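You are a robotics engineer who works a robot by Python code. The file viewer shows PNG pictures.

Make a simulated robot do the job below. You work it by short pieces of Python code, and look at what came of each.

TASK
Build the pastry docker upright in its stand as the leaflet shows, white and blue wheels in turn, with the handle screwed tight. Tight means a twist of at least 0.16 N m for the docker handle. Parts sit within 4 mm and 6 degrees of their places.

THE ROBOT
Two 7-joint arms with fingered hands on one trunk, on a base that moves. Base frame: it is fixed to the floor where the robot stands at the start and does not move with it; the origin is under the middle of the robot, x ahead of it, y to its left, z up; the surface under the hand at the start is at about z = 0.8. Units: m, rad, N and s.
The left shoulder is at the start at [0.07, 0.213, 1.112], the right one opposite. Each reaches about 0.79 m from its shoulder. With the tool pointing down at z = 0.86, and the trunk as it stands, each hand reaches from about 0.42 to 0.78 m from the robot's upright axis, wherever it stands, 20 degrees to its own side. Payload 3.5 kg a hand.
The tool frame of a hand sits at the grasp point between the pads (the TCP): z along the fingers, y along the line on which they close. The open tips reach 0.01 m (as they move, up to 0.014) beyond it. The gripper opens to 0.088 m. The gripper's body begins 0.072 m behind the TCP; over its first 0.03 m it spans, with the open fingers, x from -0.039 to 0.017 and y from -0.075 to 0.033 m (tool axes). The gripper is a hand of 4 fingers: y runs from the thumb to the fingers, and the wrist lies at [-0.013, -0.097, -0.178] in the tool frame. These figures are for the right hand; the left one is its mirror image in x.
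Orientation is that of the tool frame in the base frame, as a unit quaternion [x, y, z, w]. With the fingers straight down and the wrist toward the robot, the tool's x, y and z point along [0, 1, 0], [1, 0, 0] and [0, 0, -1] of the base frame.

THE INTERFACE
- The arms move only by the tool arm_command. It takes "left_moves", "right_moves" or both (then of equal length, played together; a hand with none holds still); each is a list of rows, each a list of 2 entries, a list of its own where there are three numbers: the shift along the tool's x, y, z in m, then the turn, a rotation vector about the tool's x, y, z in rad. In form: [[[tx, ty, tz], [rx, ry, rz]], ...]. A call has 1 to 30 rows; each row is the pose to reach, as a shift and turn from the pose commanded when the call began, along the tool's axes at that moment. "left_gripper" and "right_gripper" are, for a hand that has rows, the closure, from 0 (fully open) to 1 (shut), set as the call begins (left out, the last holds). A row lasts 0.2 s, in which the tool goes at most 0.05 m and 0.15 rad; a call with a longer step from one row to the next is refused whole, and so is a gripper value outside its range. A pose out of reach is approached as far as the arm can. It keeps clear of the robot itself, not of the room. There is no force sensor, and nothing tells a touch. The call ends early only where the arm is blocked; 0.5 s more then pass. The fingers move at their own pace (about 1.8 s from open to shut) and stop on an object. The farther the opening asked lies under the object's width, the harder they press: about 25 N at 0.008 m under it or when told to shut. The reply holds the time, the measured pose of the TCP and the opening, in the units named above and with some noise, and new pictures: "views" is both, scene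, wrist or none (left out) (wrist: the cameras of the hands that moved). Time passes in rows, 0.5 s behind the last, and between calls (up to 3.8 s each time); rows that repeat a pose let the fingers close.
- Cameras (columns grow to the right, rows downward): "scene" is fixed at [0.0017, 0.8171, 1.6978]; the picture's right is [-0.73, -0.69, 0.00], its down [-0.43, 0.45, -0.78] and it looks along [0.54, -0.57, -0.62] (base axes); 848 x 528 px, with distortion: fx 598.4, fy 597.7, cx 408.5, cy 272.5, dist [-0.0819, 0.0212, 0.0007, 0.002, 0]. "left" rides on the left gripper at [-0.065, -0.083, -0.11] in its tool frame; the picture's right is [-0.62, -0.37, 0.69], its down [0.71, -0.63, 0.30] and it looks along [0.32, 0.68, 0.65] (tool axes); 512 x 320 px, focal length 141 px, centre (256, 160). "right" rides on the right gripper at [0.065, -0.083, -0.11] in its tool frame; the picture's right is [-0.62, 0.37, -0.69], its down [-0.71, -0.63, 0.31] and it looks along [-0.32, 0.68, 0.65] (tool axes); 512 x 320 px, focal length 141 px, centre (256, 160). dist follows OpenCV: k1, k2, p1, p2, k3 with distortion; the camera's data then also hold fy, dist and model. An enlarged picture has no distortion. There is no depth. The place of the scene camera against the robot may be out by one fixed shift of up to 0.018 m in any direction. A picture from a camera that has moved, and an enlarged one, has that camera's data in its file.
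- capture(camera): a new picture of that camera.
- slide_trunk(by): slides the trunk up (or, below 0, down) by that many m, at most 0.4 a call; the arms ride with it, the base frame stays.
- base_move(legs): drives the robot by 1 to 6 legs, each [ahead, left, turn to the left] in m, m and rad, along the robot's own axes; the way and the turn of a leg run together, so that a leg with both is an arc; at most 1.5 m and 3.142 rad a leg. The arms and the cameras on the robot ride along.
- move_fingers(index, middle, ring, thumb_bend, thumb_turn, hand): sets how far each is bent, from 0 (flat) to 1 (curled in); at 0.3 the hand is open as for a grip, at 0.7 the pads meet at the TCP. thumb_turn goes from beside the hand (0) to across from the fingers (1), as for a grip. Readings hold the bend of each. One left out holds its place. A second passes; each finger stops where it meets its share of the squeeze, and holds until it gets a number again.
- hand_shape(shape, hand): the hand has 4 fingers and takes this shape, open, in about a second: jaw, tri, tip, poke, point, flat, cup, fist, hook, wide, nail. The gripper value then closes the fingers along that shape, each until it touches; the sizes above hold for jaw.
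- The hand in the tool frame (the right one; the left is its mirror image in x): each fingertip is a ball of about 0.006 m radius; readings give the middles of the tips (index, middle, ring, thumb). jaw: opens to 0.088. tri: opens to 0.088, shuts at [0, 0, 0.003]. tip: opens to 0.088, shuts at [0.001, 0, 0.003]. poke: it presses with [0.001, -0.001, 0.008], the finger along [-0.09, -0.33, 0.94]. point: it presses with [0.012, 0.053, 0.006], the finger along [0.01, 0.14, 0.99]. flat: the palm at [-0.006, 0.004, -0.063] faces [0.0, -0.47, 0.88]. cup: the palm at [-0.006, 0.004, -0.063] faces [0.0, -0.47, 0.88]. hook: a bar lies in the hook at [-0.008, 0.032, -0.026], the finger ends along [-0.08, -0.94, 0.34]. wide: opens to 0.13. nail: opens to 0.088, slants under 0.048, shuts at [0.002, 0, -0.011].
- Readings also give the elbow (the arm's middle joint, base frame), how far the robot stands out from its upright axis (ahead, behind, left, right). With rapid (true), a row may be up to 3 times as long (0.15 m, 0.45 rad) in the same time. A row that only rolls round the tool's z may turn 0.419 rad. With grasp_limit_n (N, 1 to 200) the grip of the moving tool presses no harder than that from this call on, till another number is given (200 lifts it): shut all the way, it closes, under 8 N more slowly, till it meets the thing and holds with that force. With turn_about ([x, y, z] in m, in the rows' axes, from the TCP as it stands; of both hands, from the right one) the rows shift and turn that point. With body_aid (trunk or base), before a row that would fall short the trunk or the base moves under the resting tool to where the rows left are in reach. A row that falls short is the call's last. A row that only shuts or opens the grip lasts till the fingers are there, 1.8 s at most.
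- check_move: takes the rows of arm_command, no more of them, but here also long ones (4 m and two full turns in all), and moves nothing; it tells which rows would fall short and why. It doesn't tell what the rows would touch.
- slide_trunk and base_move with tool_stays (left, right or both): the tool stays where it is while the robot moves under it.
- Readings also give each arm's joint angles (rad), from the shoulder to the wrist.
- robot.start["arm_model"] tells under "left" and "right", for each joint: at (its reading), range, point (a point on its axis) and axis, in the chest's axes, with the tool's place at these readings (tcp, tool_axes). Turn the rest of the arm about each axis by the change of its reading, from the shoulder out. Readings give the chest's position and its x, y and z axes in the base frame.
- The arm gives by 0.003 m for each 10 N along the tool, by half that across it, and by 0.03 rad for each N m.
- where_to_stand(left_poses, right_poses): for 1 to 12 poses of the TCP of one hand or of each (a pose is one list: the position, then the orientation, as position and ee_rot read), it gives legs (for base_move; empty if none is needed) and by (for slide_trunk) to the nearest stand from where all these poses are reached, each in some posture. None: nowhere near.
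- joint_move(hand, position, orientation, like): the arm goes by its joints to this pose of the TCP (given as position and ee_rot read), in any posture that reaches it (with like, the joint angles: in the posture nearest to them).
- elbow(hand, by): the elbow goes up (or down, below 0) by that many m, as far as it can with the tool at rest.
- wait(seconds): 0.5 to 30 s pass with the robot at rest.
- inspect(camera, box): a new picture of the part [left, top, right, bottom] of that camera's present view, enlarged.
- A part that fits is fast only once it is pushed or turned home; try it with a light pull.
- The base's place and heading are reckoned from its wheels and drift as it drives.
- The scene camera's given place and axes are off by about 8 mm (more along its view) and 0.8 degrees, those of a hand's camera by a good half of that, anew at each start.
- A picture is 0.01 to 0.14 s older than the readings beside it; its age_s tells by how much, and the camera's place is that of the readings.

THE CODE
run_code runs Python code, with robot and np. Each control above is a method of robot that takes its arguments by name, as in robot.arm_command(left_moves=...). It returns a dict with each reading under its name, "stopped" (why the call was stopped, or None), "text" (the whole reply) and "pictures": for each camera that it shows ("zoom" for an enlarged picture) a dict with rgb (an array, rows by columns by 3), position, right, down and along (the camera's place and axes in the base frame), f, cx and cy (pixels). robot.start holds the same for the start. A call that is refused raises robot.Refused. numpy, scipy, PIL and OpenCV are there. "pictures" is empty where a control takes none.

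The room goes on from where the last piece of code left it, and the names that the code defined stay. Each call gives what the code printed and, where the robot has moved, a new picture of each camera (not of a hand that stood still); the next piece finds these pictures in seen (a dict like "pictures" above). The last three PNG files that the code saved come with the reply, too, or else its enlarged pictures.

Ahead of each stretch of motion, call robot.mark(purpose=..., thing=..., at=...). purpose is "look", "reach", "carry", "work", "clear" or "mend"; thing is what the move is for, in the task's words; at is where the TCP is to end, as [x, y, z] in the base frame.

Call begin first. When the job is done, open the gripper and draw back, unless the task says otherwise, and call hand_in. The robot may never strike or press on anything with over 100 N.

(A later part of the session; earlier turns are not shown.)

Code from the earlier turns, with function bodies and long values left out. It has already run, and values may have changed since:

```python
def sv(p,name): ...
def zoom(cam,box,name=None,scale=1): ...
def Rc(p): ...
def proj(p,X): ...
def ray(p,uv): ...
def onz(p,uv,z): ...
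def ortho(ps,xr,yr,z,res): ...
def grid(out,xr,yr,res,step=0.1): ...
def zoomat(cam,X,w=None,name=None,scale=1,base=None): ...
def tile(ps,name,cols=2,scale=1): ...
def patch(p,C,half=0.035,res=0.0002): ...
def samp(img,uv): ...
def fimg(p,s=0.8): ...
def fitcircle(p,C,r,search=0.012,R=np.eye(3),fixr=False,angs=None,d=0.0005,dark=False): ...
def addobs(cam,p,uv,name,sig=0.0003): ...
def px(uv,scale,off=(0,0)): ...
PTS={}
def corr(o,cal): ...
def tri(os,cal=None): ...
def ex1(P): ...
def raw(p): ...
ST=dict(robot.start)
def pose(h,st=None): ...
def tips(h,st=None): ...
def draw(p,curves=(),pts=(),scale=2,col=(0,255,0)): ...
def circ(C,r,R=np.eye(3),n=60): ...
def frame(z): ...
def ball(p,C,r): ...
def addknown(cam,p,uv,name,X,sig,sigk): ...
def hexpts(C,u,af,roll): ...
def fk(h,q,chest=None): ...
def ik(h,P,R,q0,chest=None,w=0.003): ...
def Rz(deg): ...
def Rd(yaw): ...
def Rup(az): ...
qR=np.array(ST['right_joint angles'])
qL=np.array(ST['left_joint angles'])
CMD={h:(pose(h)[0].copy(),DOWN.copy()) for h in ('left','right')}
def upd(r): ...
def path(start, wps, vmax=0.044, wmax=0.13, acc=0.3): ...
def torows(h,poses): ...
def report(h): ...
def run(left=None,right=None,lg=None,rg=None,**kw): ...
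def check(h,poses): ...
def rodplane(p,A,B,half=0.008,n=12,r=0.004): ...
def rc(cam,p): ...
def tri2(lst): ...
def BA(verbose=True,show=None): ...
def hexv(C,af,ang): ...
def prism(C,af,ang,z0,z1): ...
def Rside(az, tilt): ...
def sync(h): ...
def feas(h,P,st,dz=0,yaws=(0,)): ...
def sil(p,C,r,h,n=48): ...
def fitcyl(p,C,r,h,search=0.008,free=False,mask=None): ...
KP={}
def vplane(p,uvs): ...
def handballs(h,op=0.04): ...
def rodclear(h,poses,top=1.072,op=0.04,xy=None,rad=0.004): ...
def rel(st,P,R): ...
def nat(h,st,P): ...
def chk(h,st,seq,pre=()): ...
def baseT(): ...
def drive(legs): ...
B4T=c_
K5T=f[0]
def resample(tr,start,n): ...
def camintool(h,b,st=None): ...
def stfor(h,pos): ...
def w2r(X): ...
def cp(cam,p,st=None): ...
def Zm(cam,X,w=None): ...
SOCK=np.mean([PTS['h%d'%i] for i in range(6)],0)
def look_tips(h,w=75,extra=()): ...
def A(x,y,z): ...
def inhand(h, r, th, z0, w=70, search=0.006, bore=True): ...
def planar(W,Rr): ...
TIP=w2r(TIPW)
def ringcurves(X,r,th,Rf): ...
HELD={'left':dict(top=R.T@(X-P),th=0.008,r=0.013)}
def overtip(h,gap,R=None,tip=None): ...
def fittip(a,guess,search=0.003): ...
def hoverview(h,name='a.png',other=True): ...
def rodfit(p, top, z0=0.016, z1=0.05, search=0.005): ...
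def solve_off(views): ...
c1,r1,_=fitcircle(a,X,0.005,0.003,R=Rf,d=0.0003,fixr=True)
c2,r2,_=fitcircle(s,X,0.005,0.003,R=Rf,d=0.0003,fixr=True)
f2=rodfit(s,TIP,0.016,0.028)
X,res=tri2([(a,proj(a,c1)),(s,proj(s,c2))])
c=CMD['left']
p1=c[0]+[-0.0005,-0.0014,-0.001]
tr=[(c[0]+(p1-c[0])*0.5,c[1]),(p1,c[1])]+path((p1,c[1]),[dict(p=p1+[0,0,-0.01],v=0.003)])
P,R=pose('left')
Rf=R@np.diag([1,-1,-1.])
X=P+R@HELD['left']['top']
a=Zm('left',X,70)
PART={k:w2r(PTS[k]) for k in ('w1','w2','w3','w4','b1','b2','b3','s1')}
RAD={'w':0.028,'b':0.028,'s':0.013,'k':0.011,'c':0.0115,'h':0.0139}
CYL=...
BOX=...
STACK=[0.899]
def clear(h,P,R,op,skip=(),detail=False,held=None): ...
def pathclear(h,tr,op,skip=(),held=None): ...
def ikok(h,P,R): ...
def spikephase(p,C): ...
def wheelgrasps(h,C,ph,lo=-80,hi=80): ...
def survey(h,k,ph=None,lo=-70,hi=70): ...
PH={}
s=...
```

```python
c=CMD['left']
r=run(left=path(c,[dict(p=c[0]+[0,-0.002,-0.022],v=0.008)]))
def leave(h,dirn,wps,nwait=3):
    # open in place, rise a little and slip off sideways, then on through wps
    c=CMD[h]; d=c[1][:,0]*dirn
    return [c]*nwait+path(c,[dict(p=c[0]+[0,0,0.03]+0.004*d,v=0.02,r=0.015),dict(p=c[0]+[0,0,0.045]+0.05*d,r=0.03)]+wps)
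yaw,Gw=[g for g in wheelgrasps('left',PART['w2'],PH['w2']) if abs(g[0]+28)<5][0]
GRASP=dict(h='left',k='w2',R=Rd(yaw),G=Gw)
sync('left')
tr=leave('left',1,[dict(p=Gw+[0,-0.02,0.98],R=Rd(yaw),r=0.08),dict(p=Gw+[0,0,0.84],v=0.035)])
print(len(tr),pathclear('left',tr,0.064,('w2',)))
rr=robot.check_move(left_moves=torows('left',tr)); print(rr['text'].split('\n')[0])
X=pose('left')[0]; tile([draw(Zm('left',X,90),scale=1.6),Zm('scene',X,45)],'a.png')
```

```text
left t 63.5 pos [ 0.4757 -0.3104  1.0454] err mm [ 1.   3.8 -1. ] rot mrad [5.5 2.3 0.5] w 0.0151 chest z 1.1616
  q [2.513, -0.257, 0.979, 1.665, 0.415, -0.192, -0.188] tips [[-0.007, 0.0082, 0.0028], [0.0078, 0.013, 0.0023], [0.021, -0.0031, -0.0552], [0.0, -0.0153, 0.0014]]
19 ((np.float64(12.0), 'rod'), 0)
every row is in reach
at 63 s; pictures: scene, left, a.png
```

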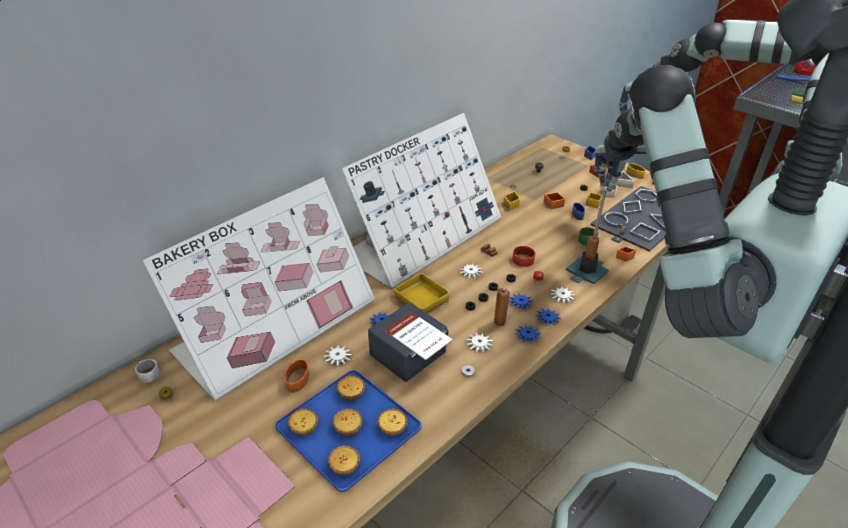

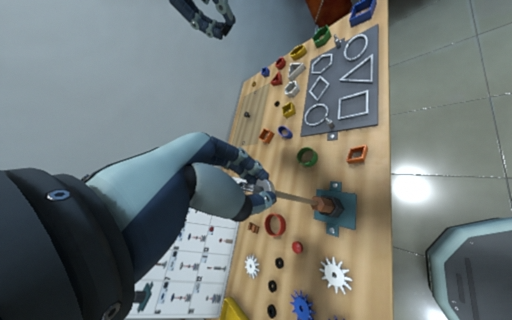

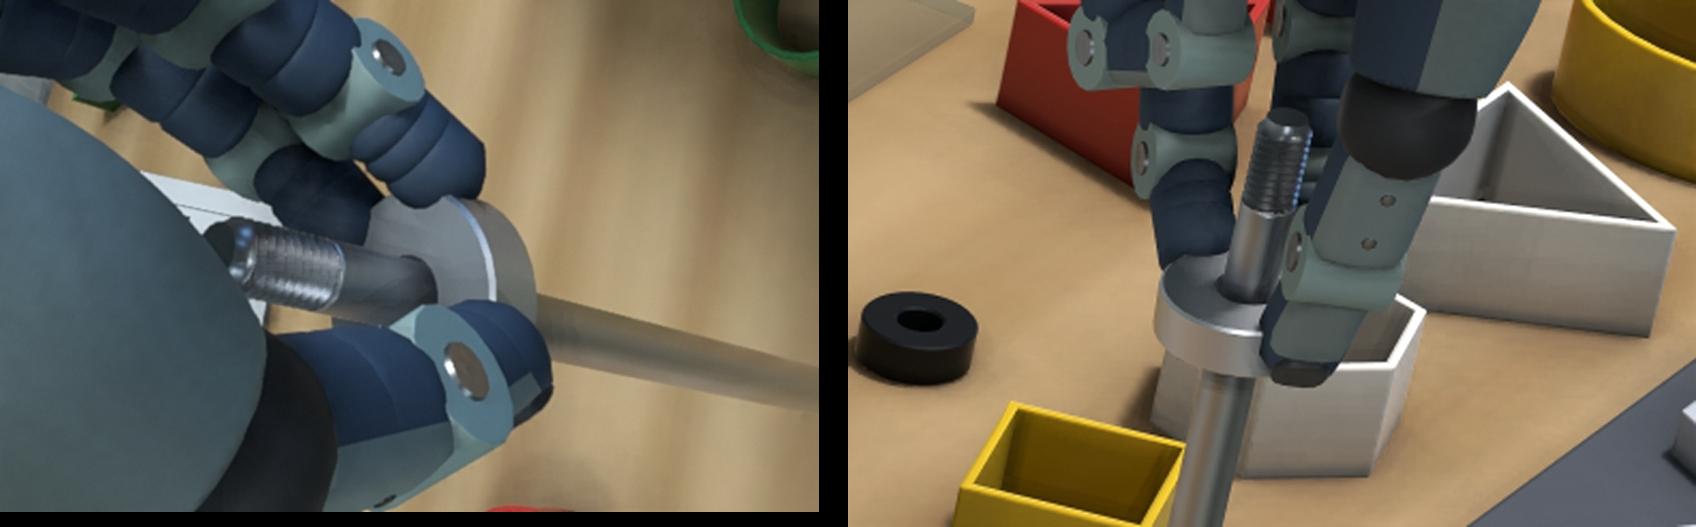

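```python
robot.mark(purpose='reach',thing='first white wheel',at=[Gw[0],Gw[1],0.8105])
r=run(left=tr,lg=0.27)
def stackview(z=None):
    z=STACK[0] if z is None else z
    s=Zm('scene',[TIP[0],TIP[1],z-0.005],70); return s,draw(s,[circ([TIP[0],TIP[1],z],0.011)],[],1)
def measure(h,k):
    C=PART[k]; a=Zm(h,C,90 if k[0] in 'wb' else 60)
    if k[0] in 'wbs':
        c_,r_,sc=fitcircle(a,C,0.0046,0.006,dark=True)
    else:
        c_,r_,_,sc=fitcyl(a,C,RAD[k[0]]+0.0003,0.0085 if k[0]=='k' else 0.013,0.006)
    print(k,'seen - expected mm',np.round((c_-C)*1e3,1),'r',round(r_*1e3,2),'score',round(sc,1))
    cur=[circ(c_,0.0046),circ(c_,0.017 if k[0] in 'wb' else RAD[k[0]])]; ph=None
    if k[0] in 'wb':
        ph=spikephase(a,c_)[0]; print('phase',round(ph,1),'was',PH.get(k)); cur+=[[c_+Rz(ph+30*i)@[r,0,-0.005] for r in(0.017,0.028)] for i in range(12)]
    return c_,ph,draw(a,cur,[],1.6)
c_,ph,im=measure('left','w2'); STACK[0]=0.8985+0.008
tile([im,stackview()[1]],'a.png')
```

```text
left t 69.8 pos [0.5129 0.0669 0.8403] err mm [ 0.4 -0.4  0.3] rot mrad [ 1.4  5.5 -2.7] w 0.0626 chest z 1.1622
  q [2.136, 0.644, 0.281, 2.096, 0.044, 0.379, -0.997] tips [[-0.0076, 0.0378, 0.0026], [0.0079, 0.0384, 0.0037], [0.0207, -0.0061, -0.0474], [0.0001, -0.0397, 0.002]]
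w2 seen - expected mm [-0.2  0.4  0. ] r 4.57 score 17.1
phase 25.2 was 24.716265955928776
at 70 s; pictures: scene, left, a.png
```

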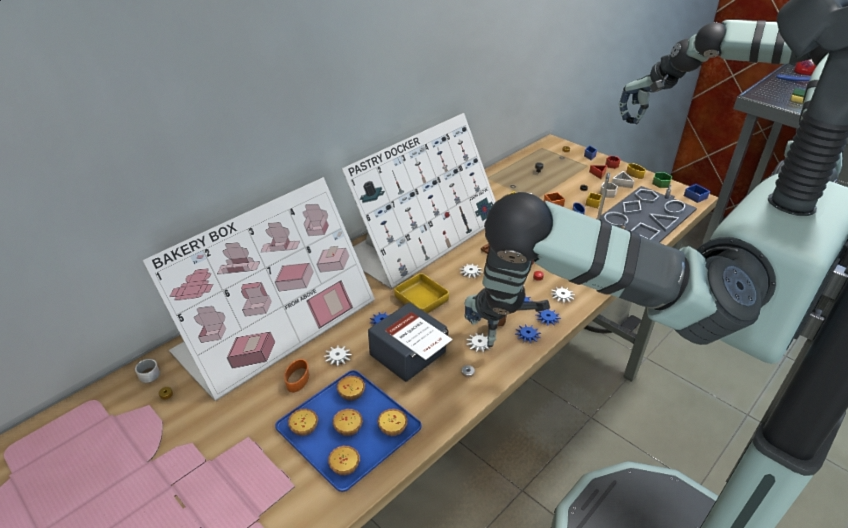

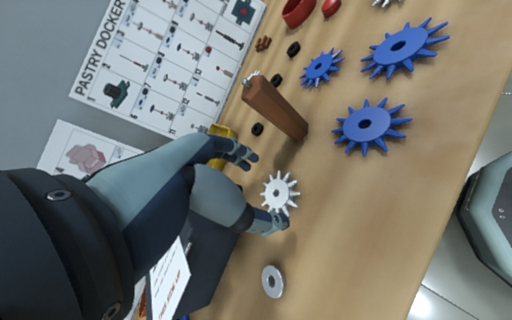

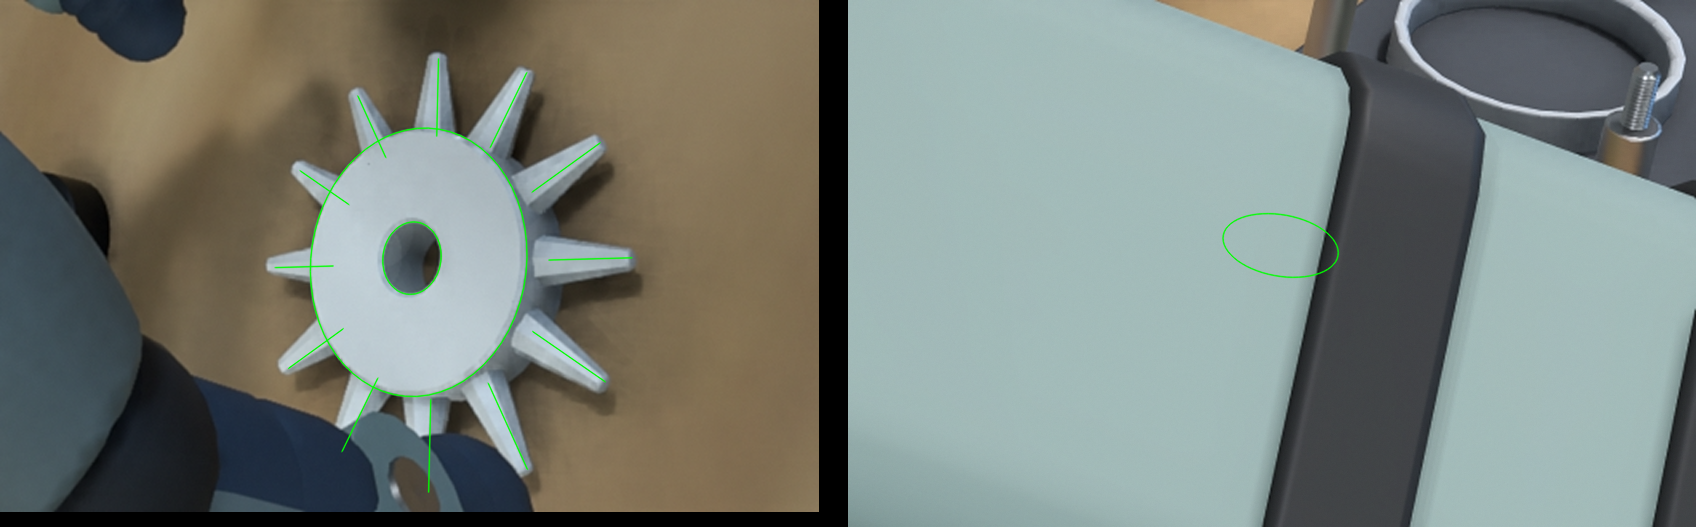

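```python
def descend_close(h,k,c_,ph=None,zg=0.8106,force=8,close=True):
    sync(h); c=CMD[h]; R=c[1]; G_=np.array([c_[0],c_[1],zg])
    if ph is not None:
        y0=np.degrees(np.arctan2(R[1,1],R[0,1])); yaw,g=min(wheelgrasps(h,c_,ph),key=lambda x:abs(x[0]-y0)); G_[:2]=g[:2]; R=Rd(yaw)
    tr=path(c,[dict(p=G_+[0,0,0.016],R=R,v=0.014,r=0.004),dict(p=G_,v=0.008)])
    run(**{h:tr})
    if close: run(**{h:[CMD[h]]*4,h[0]+'g':1.0},grasp_limit_n=force)
    PART[k]=c_
descend_close('left','w2',c_,ph)
a1,i1=look_tips('left',110); tile([i1,Zm('scene',c_,60)],'a.png')
```

```text
left t 70.9 pos [0.5118 0.0677 0.8108] err mm [-0.6 -0.   0.2] rot mrad [3.  6.5 0.6] w 0.0626 chest z 1.1622
  q [2.03, 0.632, 0.286, 2.047, -0.012, 0.419, -1.03] tips [[-0.0076, 0.0378, 0.0026], [0.0079, 0.0384, 0.0037], [0.0207, -0.0061, -0.0474], [0.0001, -0.0397, 0.002]]
left t 73.0 pos [0.511  0.0682 0.8133] err mm [-1.4  0.5  2.7] rot mrad [-1.   1.7 -2.2] w 0.0286 chest z 1.1622
  q [2.035, 0.632, 0.286, 2.049, -0.012, 0.417, -1.028] tips [[-0.0073, 0.0232, 0.0027], [0.0068, 0.0209, 0.0034], [0.0207, -0.0061, -0.0474], [0.0005, -0.0238, 0.0033]]
at 73 s; pictures: scene, left, a.png
```

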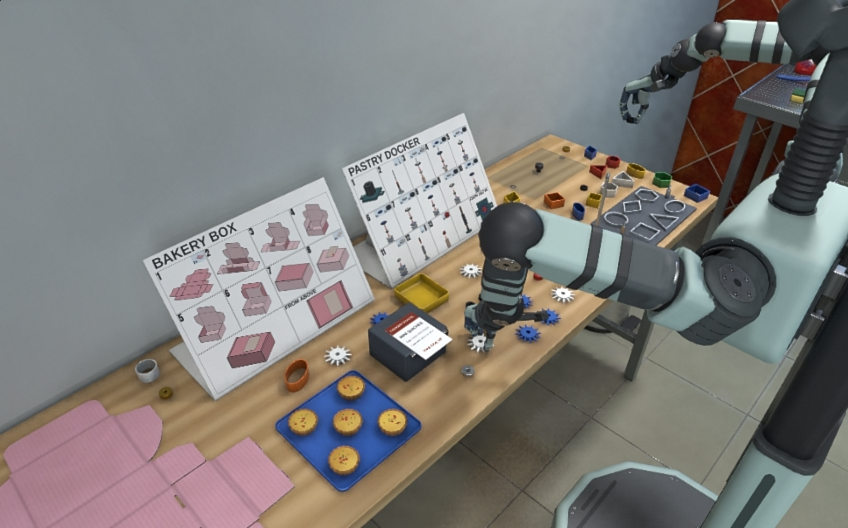

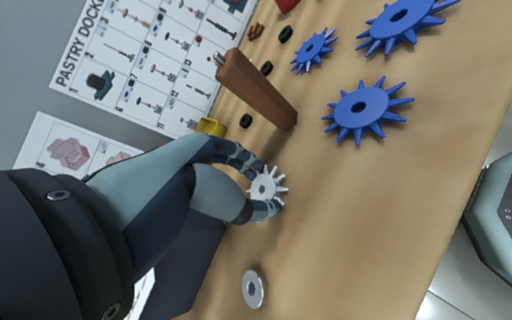

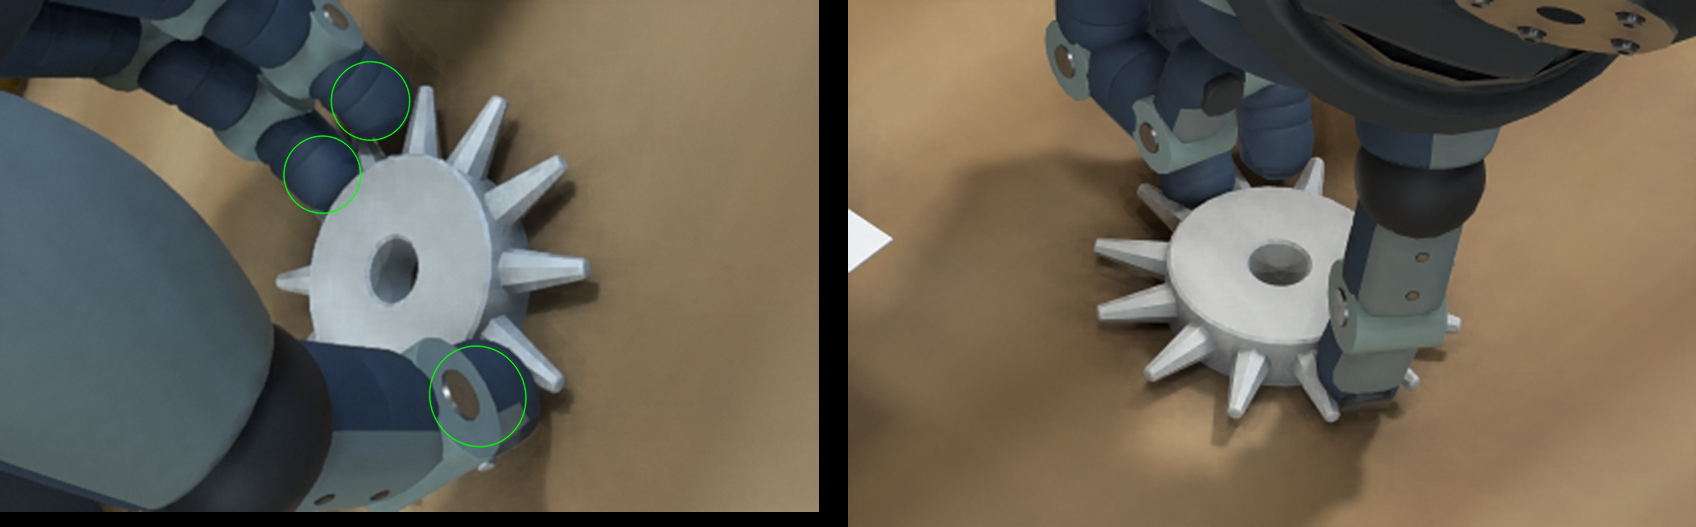

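```python
robot.mark(purpose='carry',thing='first white wheel',at=(TIP-[0,0,0.02]).tolist())
c=CMD['left']; r=run(left=path(c,[dict(p=c[0]+[0,0,0.016],v=0.005)]))
def ringpose(h,guess_z,rb_=0.0047,scene=True):
    P,R=pose(h); Rf=R@np.diag([1,-1,-1.]); g=P+R@[0,0,guess_z]
    a=Zm(h,g,85); c1,r1,s1=fitcircle(a,g,rb_,0.007,R=Rf,dark=True); out=[a,c1]
    print('hand cam',R.T@(c1-P),round(r1*1e3,2),round(s1,1))
    s=Zm('scene',g,50); c2,r2,s2=fitcircle(s,c1,rb_,0.008,R=Rf,dark=True); print('scene',R.T@(c2-P),round(r2*1e3,2),round(s2,1))
    X,res=tri2([(a,proj(a,c1)),(s,proj(s,c2))]); print('both',R.T@(X-P),res)
    return a,s,c1,c2,X,Rf
a,s,c1,c2,X,Rf=ringpose('left',0.004)
tile([draw(a,ringcurves(X,0.017,0.01,Rf),[],1.6),draw(s,ringcurves(X,0.017,0.01,Rf),[],1)],'a.png')
```

```text
left t 74.3 pos [0.5104 0.0688 0.8272] err mm [-2.   1.1  0.6] rot mrad [ 1.3  5.5 -2.2] w 0.026 chest z 1.1621
  q [2.093, 0.639, 0.276, 2.08, 0.017, 0.403, -1.007] tips [[-0.0073, 0.0232, 0.0027], [0.0071, 0.0068, 0.0027], [0.0207, -0.0061, -0.0474], [-0.0004, -0.0257, 0.0029]]
hand cam [-0.0062 -0.0018  0.004 ] 2.46 12.5
scene [-0.001  -0.0084  0.004 ] 4.55 5.1
both [-0.0042 -0.0003  0.0099] [2.1, 2.1]
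at 75 s; pictures: scene, left, a.png
```

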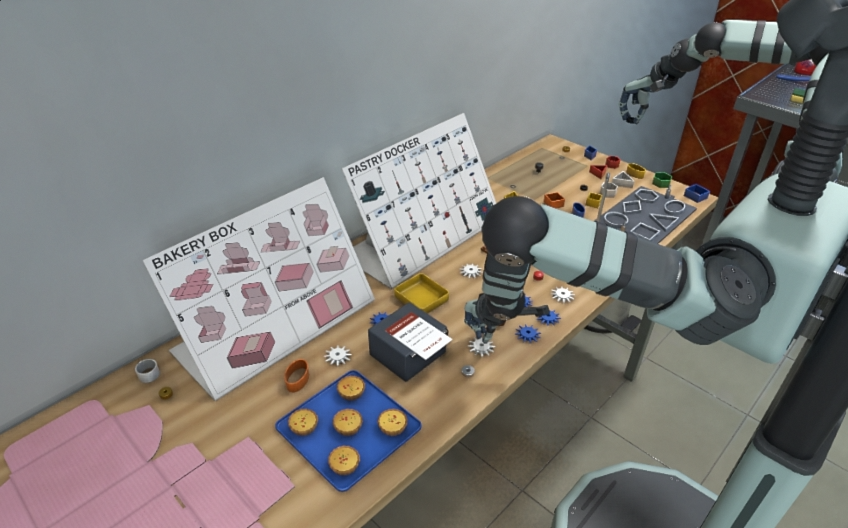

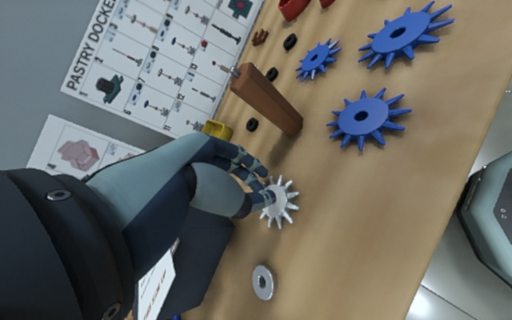

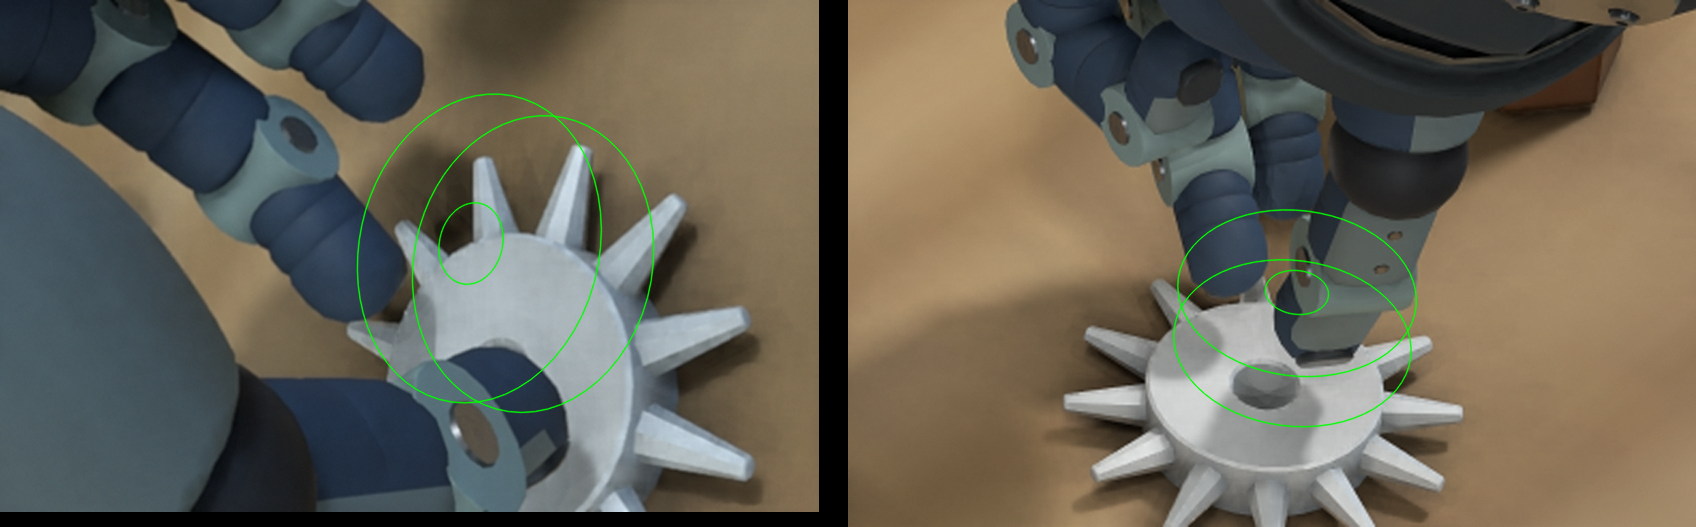

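```python
s=Zm('scene',PART['w2'],70); c_,r_,sc=fitcircle(s,PART['w2'],0.0046,0.02,dark=True); ph=spikephase(s,c_); print(c_,c_-PART['w2'],r_,sc,ph)
a=Zm('left',c_,100); c2,r2,sc=fitcircle(a,c_,0.017,0.002); print(c2-c_,r2,spikephase(a,c2))
PART['w2']=c_; PH['w2']=ph[0]
cur=[circ(c_,0.0046),circ(c_,0.017)]+[[c_+Rz(ph[0]+30*i)@[r,0,-0.005] for r in(0.017,0.028)] for i in range(12)]
tile([draw(a,cur,[],1.6),draw(s,cur,[],1)],'a.png'); survey('left','w2',ph[0],-50,0)
```

```text
[0.504  0.0772 0.8101] [-0.01    0.0063  0.    ] 0.004746314585319695 13.132936335789053 (np.float64(11.028685514828362), np.float64(0.10033144156104314))
[-0.0015  0.0013  0.    ] 0.01684642213861226 (np.float64(11.439678159796996), np.float64(0.09513852721524269))
  yaw -41 (np.float64(30.4), 'handle') ik 0.2
  yaw -27 (np.float64(28.3), 'disp') ik 0.3
  yaw -11 (np.float64(28.6), 'disp') ik 0.2
at 75 s; pictures: a.png
```

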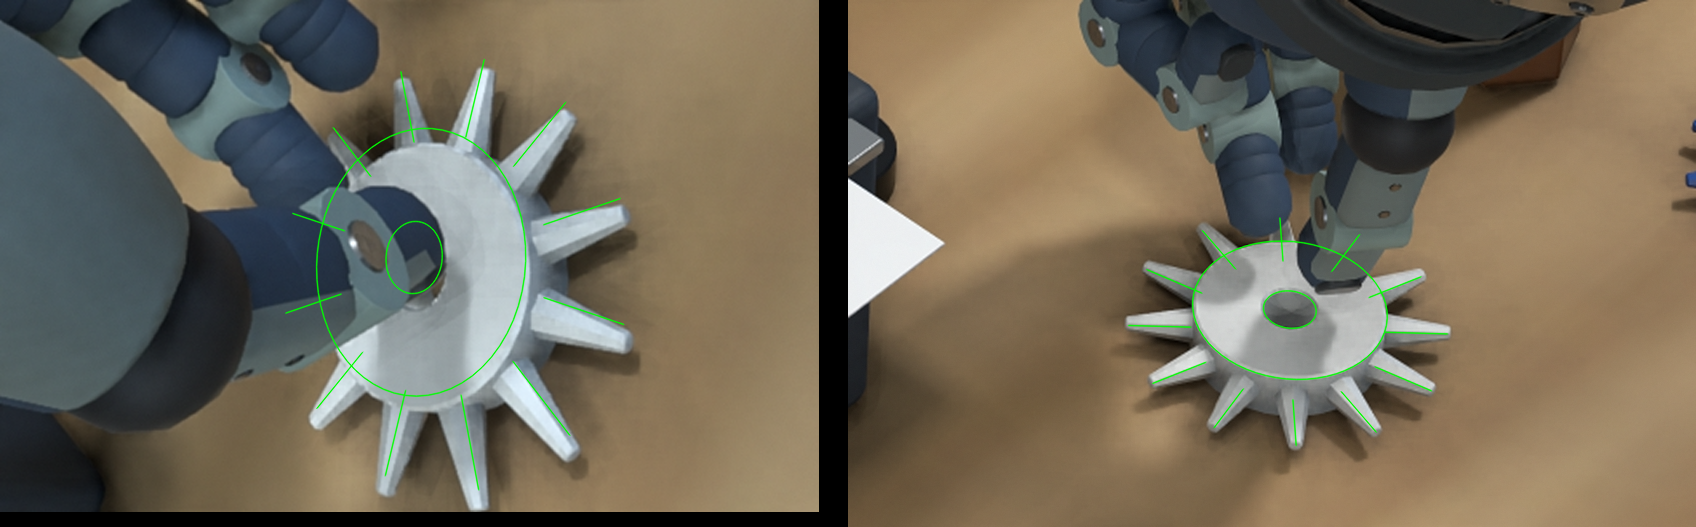

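```python
robot.mark(purpose='mend',thing='first white wheel',at=[c_[0],c_[1],0.8095])
cw=c_+[-0.0004,0.0005,0]
yaw,g=min(wheelgrasps('left',cw,ph[0]+0.2),key=lambda x:abs(x[0]+28)); sync('left'); c=CMD['left']
G_=g+[0,0,0.8094]
tr=path(c,[dict(p=G_+[0,0,0.019],R=Rd(yaw),v=0.003)]); tr+=[tr[-1]]*max(0,6-len(tr)); tr+=path(tr[-1],[dict(p=G_,v=0.007)])
r=run(left=tr,lg=0.27)
P,R=pose('left'); a,s,c1,c2,X,Rf=ringpose('left',P[2]-0.8101)
TL=tips('left'); a=Zm('left',c1,130)
tile([draw(a,[ball(a,t,0.006) for t in TL],[],1.6),draw(Zm('scene',c1,50),[],[],1)],'a.png')
```

```text
left t 77.8 pos [0.5074 0.0798 0.8106] err mm [ 2.2 -1.   1.2] rot mrad [ 1.7  1.1 -5. ] w 0.0656 chest z 1.1624
  q [2.035, 0.679, 0.265, 2.058, -0.028, 0.419, -1.072] tips [[-0.007, 0.038, 0.0043], [0.0073, 0.0373, 0.0036], [0.0213, -0.0056, -0.0465], [0.0006, -0.0392, 0.0039]]
hand cam [-0.0029 -0.0015  0.0005] 4.6 15.1
scene [-0.004  -0.0019  0.0005] 4.7 15.4
both [-0.0036 -0.0025 -0.0005] [0.19, 0.19]
at 78 s; pictures: scene, left, a.png
```

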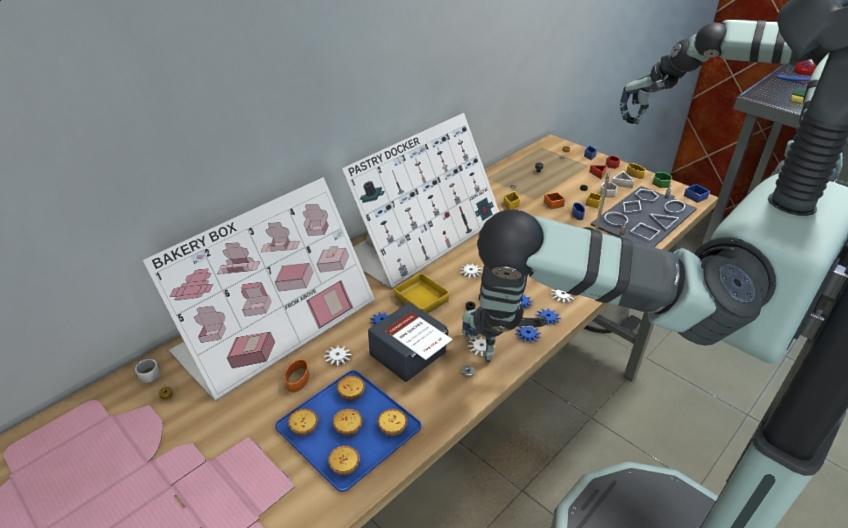

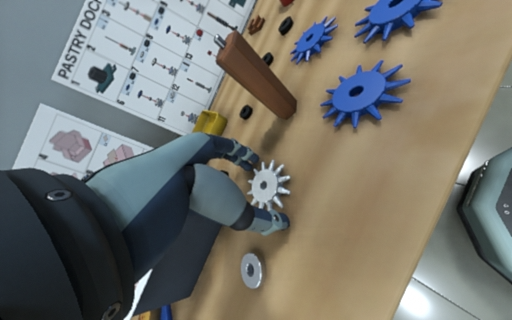

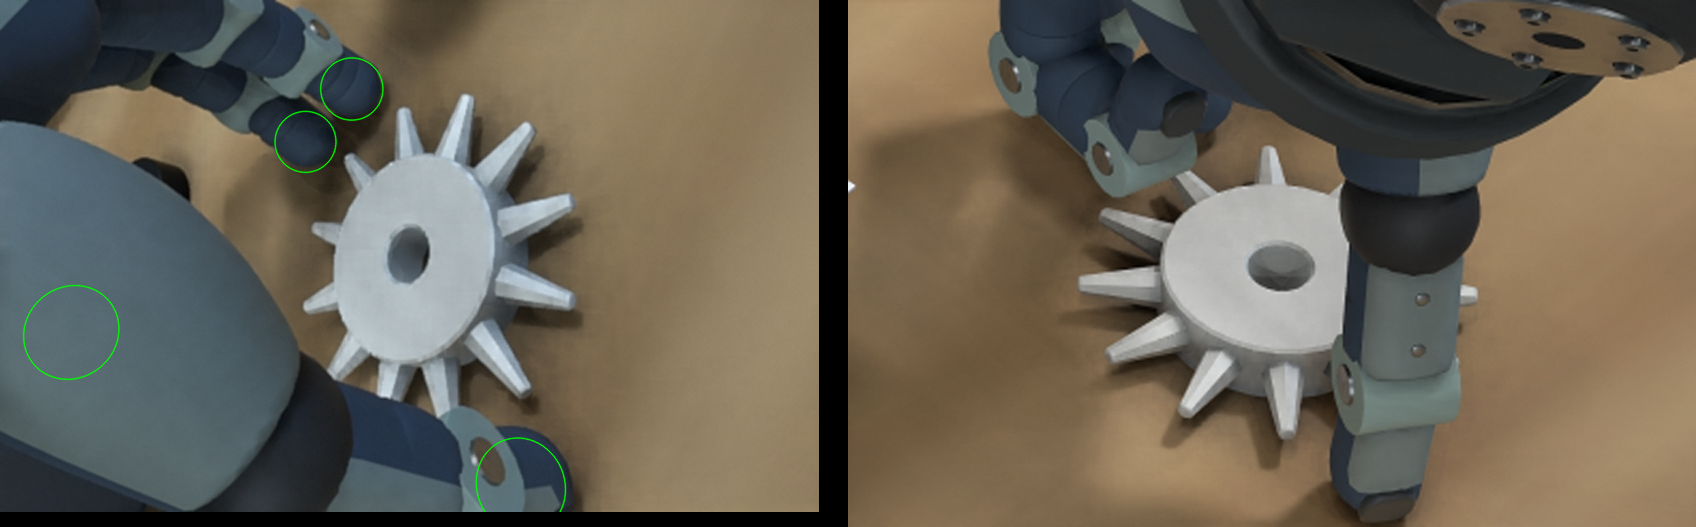

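```python
r=run(left=[CMD['left']]*6,lg=1.0,grasp_limit_n=3)
P,R=pose('left'); a,s,c1,c2,X,Rf=ringpose('left',P[2]-0.8101)
TL=tips('left'); a=Zm('left',c1,110)
tile([draw(a,[ball(a,t,0.006) for t in TL],[],1.6),draw(Zm('scene',c1,50),[],[],1)],'a.png')
```

```text
left t 80.2 pos [0.5075 0.0797 0.8108] err mm [ 2.3 -1.1  1.4] rot mrad [-1.1  1.7 -5. ] w 0.0359 chest z 1.1624
  q [2.035, 0.679, 0.265, 2.058, -0.028, 0.417, -1.072] tips [[-0.0069, 0.0242, 0.0041], [0.0075, 0.0236, 0.0027], [0.0207, -0.0054, -0.0499], [-0.0003, -0.0261, 0.0028]]
hand cam [-0.004  -0.0009  0.0007] 4.66 14.8
scene [-0.0051 -0.001   0.0007] 4.75 15.1
both [-0.0046 -0.0018 -0.0004] [0.09, 0.09]
at 80 s; pictures: scene, left, a.png
```

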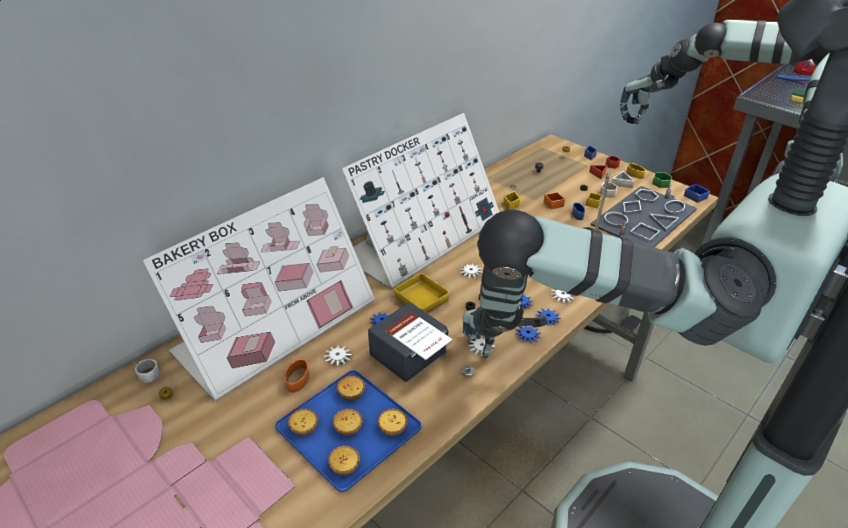

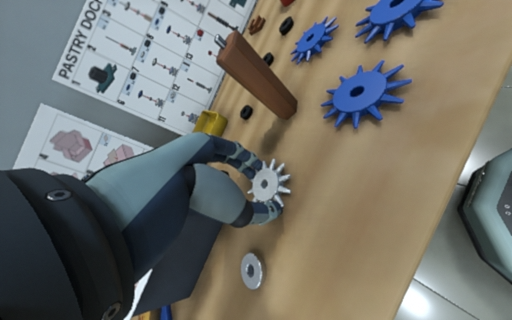

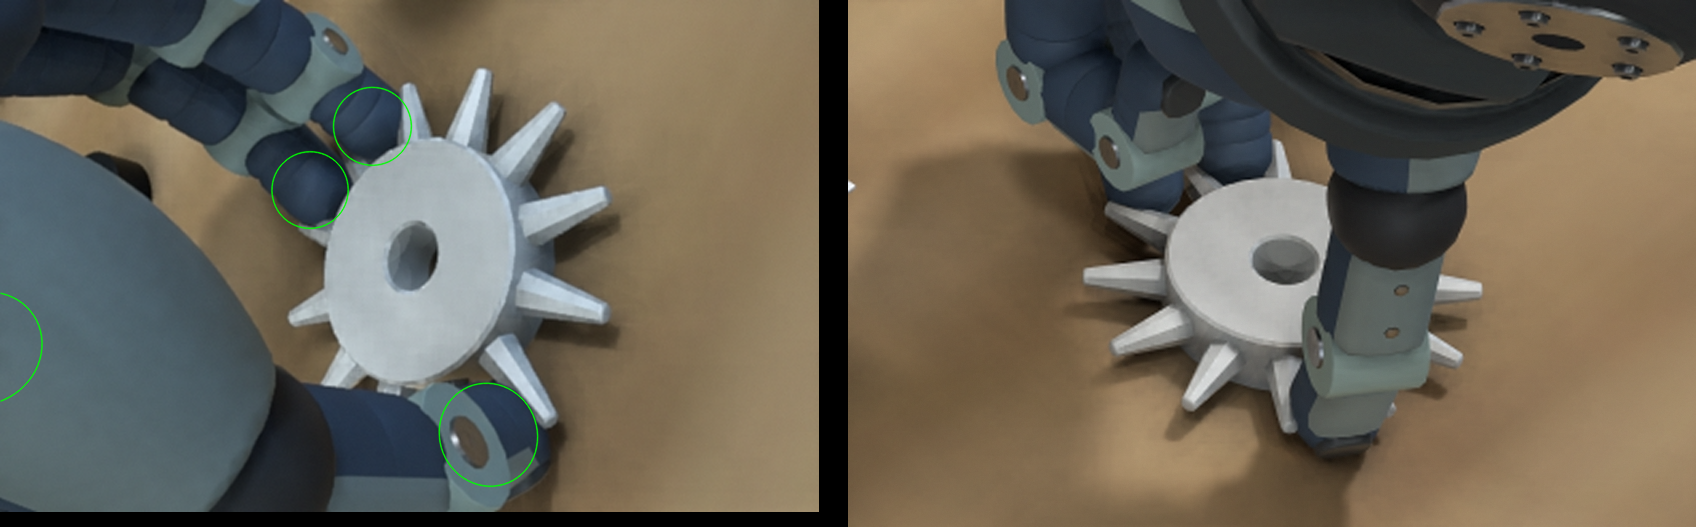

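```python
robot.mark(purpose='carry',thing='first white wheel',at=(TIP-[0,0,0.02]).tolist())
c=CMD['left']; r=run(left=path(c,[dict(p=c[0]+[0,0,0.02],v=0.005)]))
a,s,c1,c2,X,Rf=ringpose('left',0.0)
tile([draw(a,ringcurves(X,0.017,0.01,Rf),[],1.6),draw(s,ringcurves(X,0.017,0.01,Rf),[],1)],'a.png')
```

```text
left t 81.6 pos [0.5065 0.0797 0.829 ] err mm [ 1.3 -1.1 -0.4] rot mrad [ 0.2  7.2 -5. ] w 0.0232 chest z 1.1624
  q [2.114, 0.682, 0.255, 2.098, 0.016, 0.396, -1.038] tips [[-0.0077, 0.0184, 0.004], [0.0063, 0.0169, 0.0049], [0.0206, -0.0055, -0.0472], [-0.0001, -0.0198, 0.0033]]
hand cam [ 0.0031  0.0003 -0.    ] 3.62 7.4
scene [0.0088 0.0038 0.    ] 5.4 7.4
both [0.0068 0.0058 0.0047] [1.67, 1.67]
at 82 s; pictures: scene, left, a.png
```

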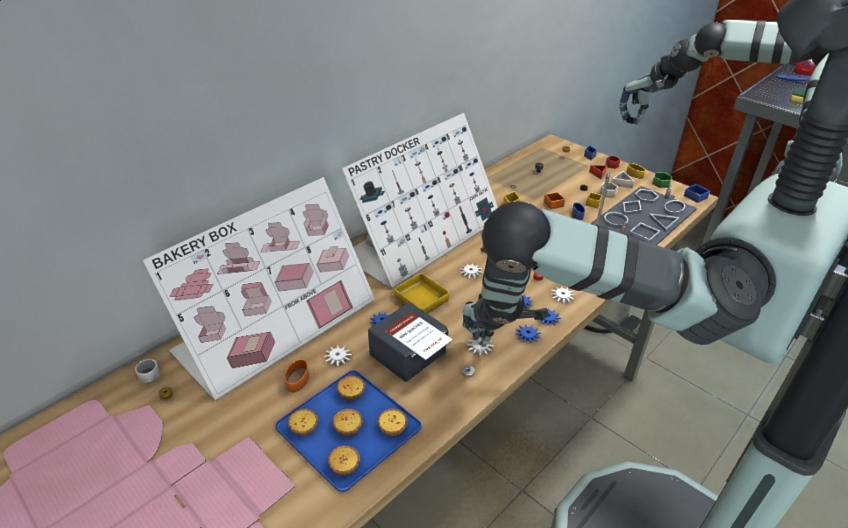

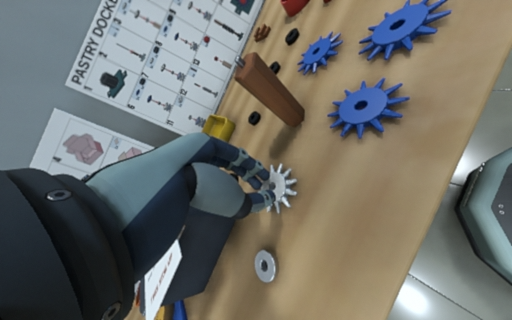

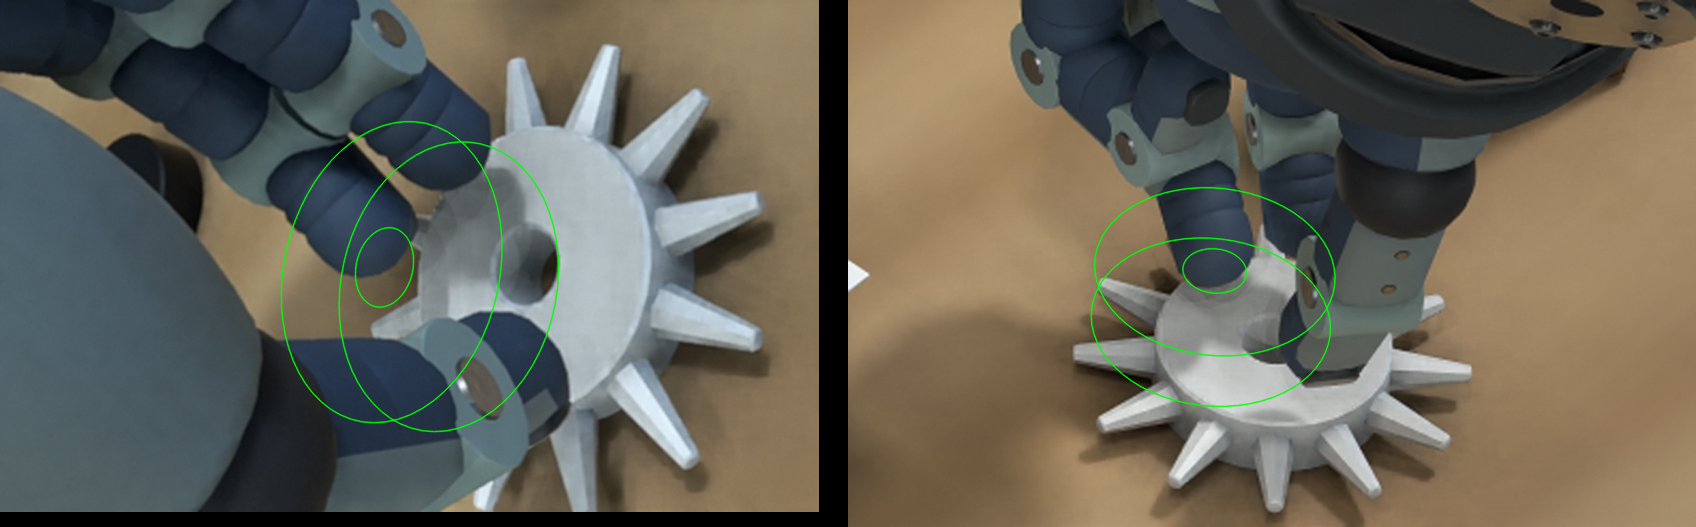

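```python
s=Zm('scene',PART['w2'],70); c_,r_,sc=fitcircle(s,PART['w2'],0.017,0.004,fixr=True); ph=spikephase(s,c_); print(c_,c_-PART['w2'],r_,sc,ph)
a=Zm('left',c_,100); c2,r2,sc=fitcircle(a,c_,0.017,0.003); print(c2-c_,r2,spikephase(a,c2))
PART['w2']=c_; PH['w2']=ph[0]
cw=(c_+c2)/2
yaw,g=min(wheelgrasps('left',cw,ph[0]+0.2),key=lambda x:abs(x[0]+28)); c=CMD['left']; e=pose('left')[0]-c[0]
G_=g+[0,0,0.8106]-np.array([0.0018,-0.001,0.0012]); print(yaw,G_-c[0])
tr=path(c,[dict(p=G_+[0,0,0.019],R=Rd(yaw),v=0.003)]); tr+=[tr[-1]]*max(0,3-len(tr)); tr+=path(tr[-1],[dict(p=G_,v=0.007)])
robot.mark(purpose='mend',thing='first white wheel',at=[g[0],g[1],0.8105])
r=run(left=tr,lg=0.34,grasp_limit_n=200)
P,R=pose('left'); a,s,c1,c2,X,Rf=ringpose('left',P[2]-0.8101)
TL=tips('left'); a=Zm('left',c1,130)
tile([draw(a,[ball(a,t,0.006) for t in TL],[],1.6),draw(Zm('scene',c1,50),[],[],1)],'a.png')
```

```text
[0.508  0.0768 0.8101] [ 0.0039 -0.0004  0.    ] 0.017 7.165703128166819 (np.float64(8.956404596889373), np.float64(0.09085171906384912))
[-0.0006  0.0005  0.    ] 0.016765728247759366 (np.float64(9.919086120700552), np.float64(0.07839038283883079))
-28.443595403110628 [ 0.0023  0.0003 -0.02  ]
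left t 83.9 pos [0.5088 0.0803 0.81  ] err mm [ 1.3 -0.8  0.6] rot mrad [ 3.1  6.5 -1.1] w 0.0583 chest z 1.1624
  q [2.039, 0.672, 0.258, 2.04, -0.038, 0.382, -1.096] tips [[-0.0076, 0.0346, 0.0041], [0.0082, 0.034, 0.0032], [0.0216, -0.0051, -0.0455], [0.0001, -0.0364, 0.0034]]
hand cam [-0.0041 -0.0006 -0.0001] 4.53 15.4
scene [-0.0038  0.001  -0.0001] 4.75 15.4
both [-0.0037  0.0003  0.    ] [0.64, 0.64]
at 84 s; pictures: scene, left, a.png
```

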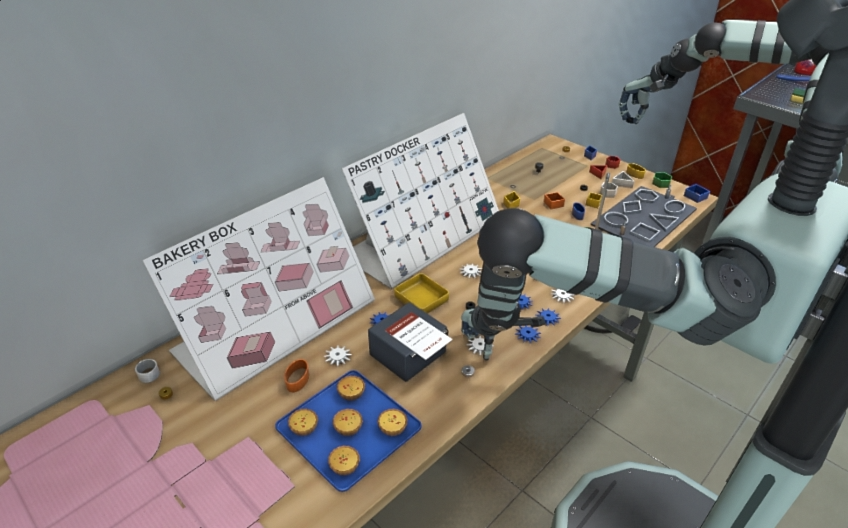

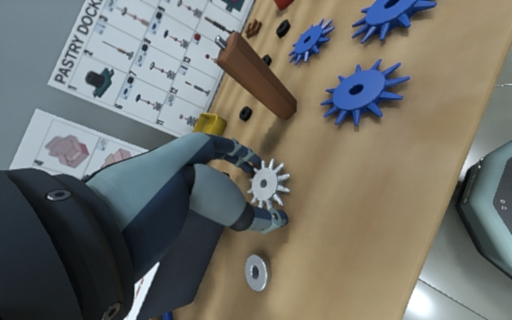

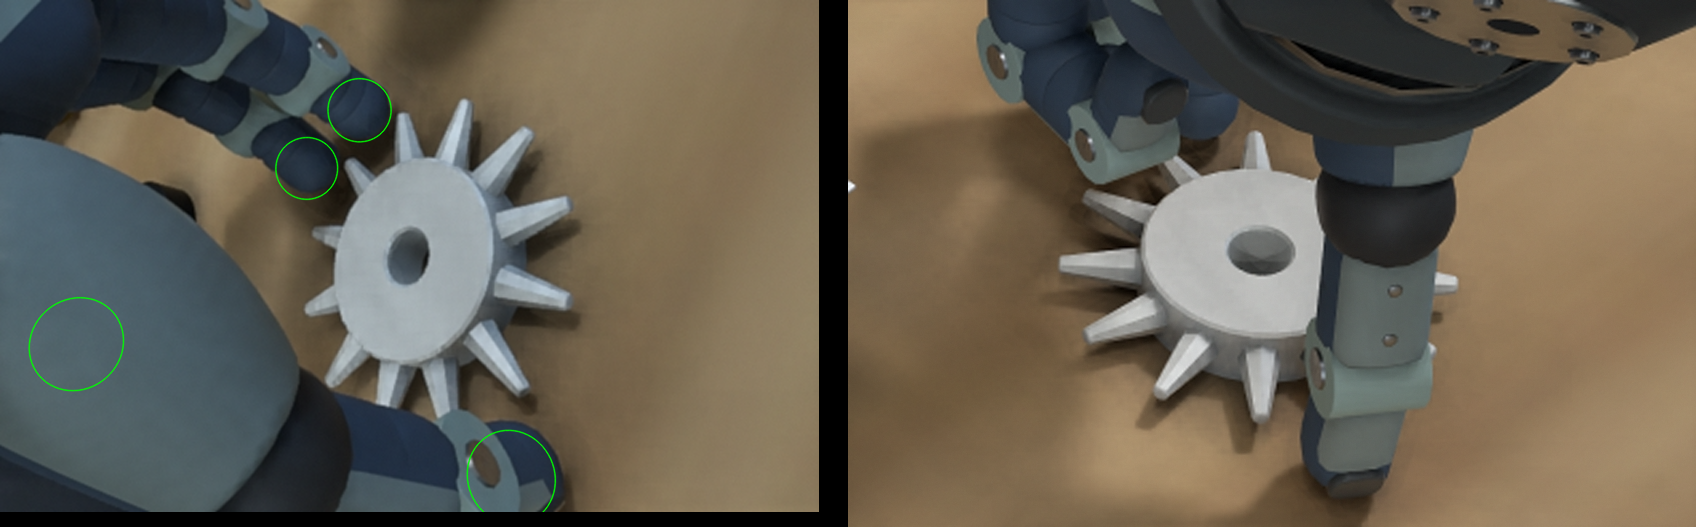

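```python
c=CMD['left']
r=run(left=[c]*7+[(c[0]-[0,0,0.001],c[1])]+[(c[0]-[0,0,0.002],c[1])]*3,lg=1.0,grasp_limit_n=4)
P,R=pose('left'); a,s,c1,c2,X,Rf=ringpose('left',P[2]-0.8101)
TL=tips('left'); a=Zm('left',c1,90); print(ST['left_bend'])
tile([draw(a,[ball(a,t,0.006) for t in TL],[],1.6),draw(Zm('scene',c1,45),[],[],1)],'a.png')
```

```text
left t 86.8 pos [0.5087 0.0799 0.8098] err mm [ 1.2 -1.2  2.4] rot mrad [ 3.1  6.5 -1.1] w 0.0366 chest z 1.1615
  q [2.035, 0.672, 0.258, 2.039, -0.042, 0.382, -1.096] tips [[-0.0073, 0.0244, 0.0029], [0.0063, 0.0232, 0.0029], [0.0213, -0.0057, -0.0522], [0.0006, -0.0267, 0.0029]]
hand cam [-0.0044 -0.0014 -0.0003] 4.62 15.0
scene [-0.0043  0.0004 -0.0003] 4.51 12.3
both [-0.0041 -0.0006 -0.0004] [0.71, 0.71]
[0.54, 0.55, 1.0, 0.53, 1.0]
at 87 s; pictures: scene, left, a.png
```

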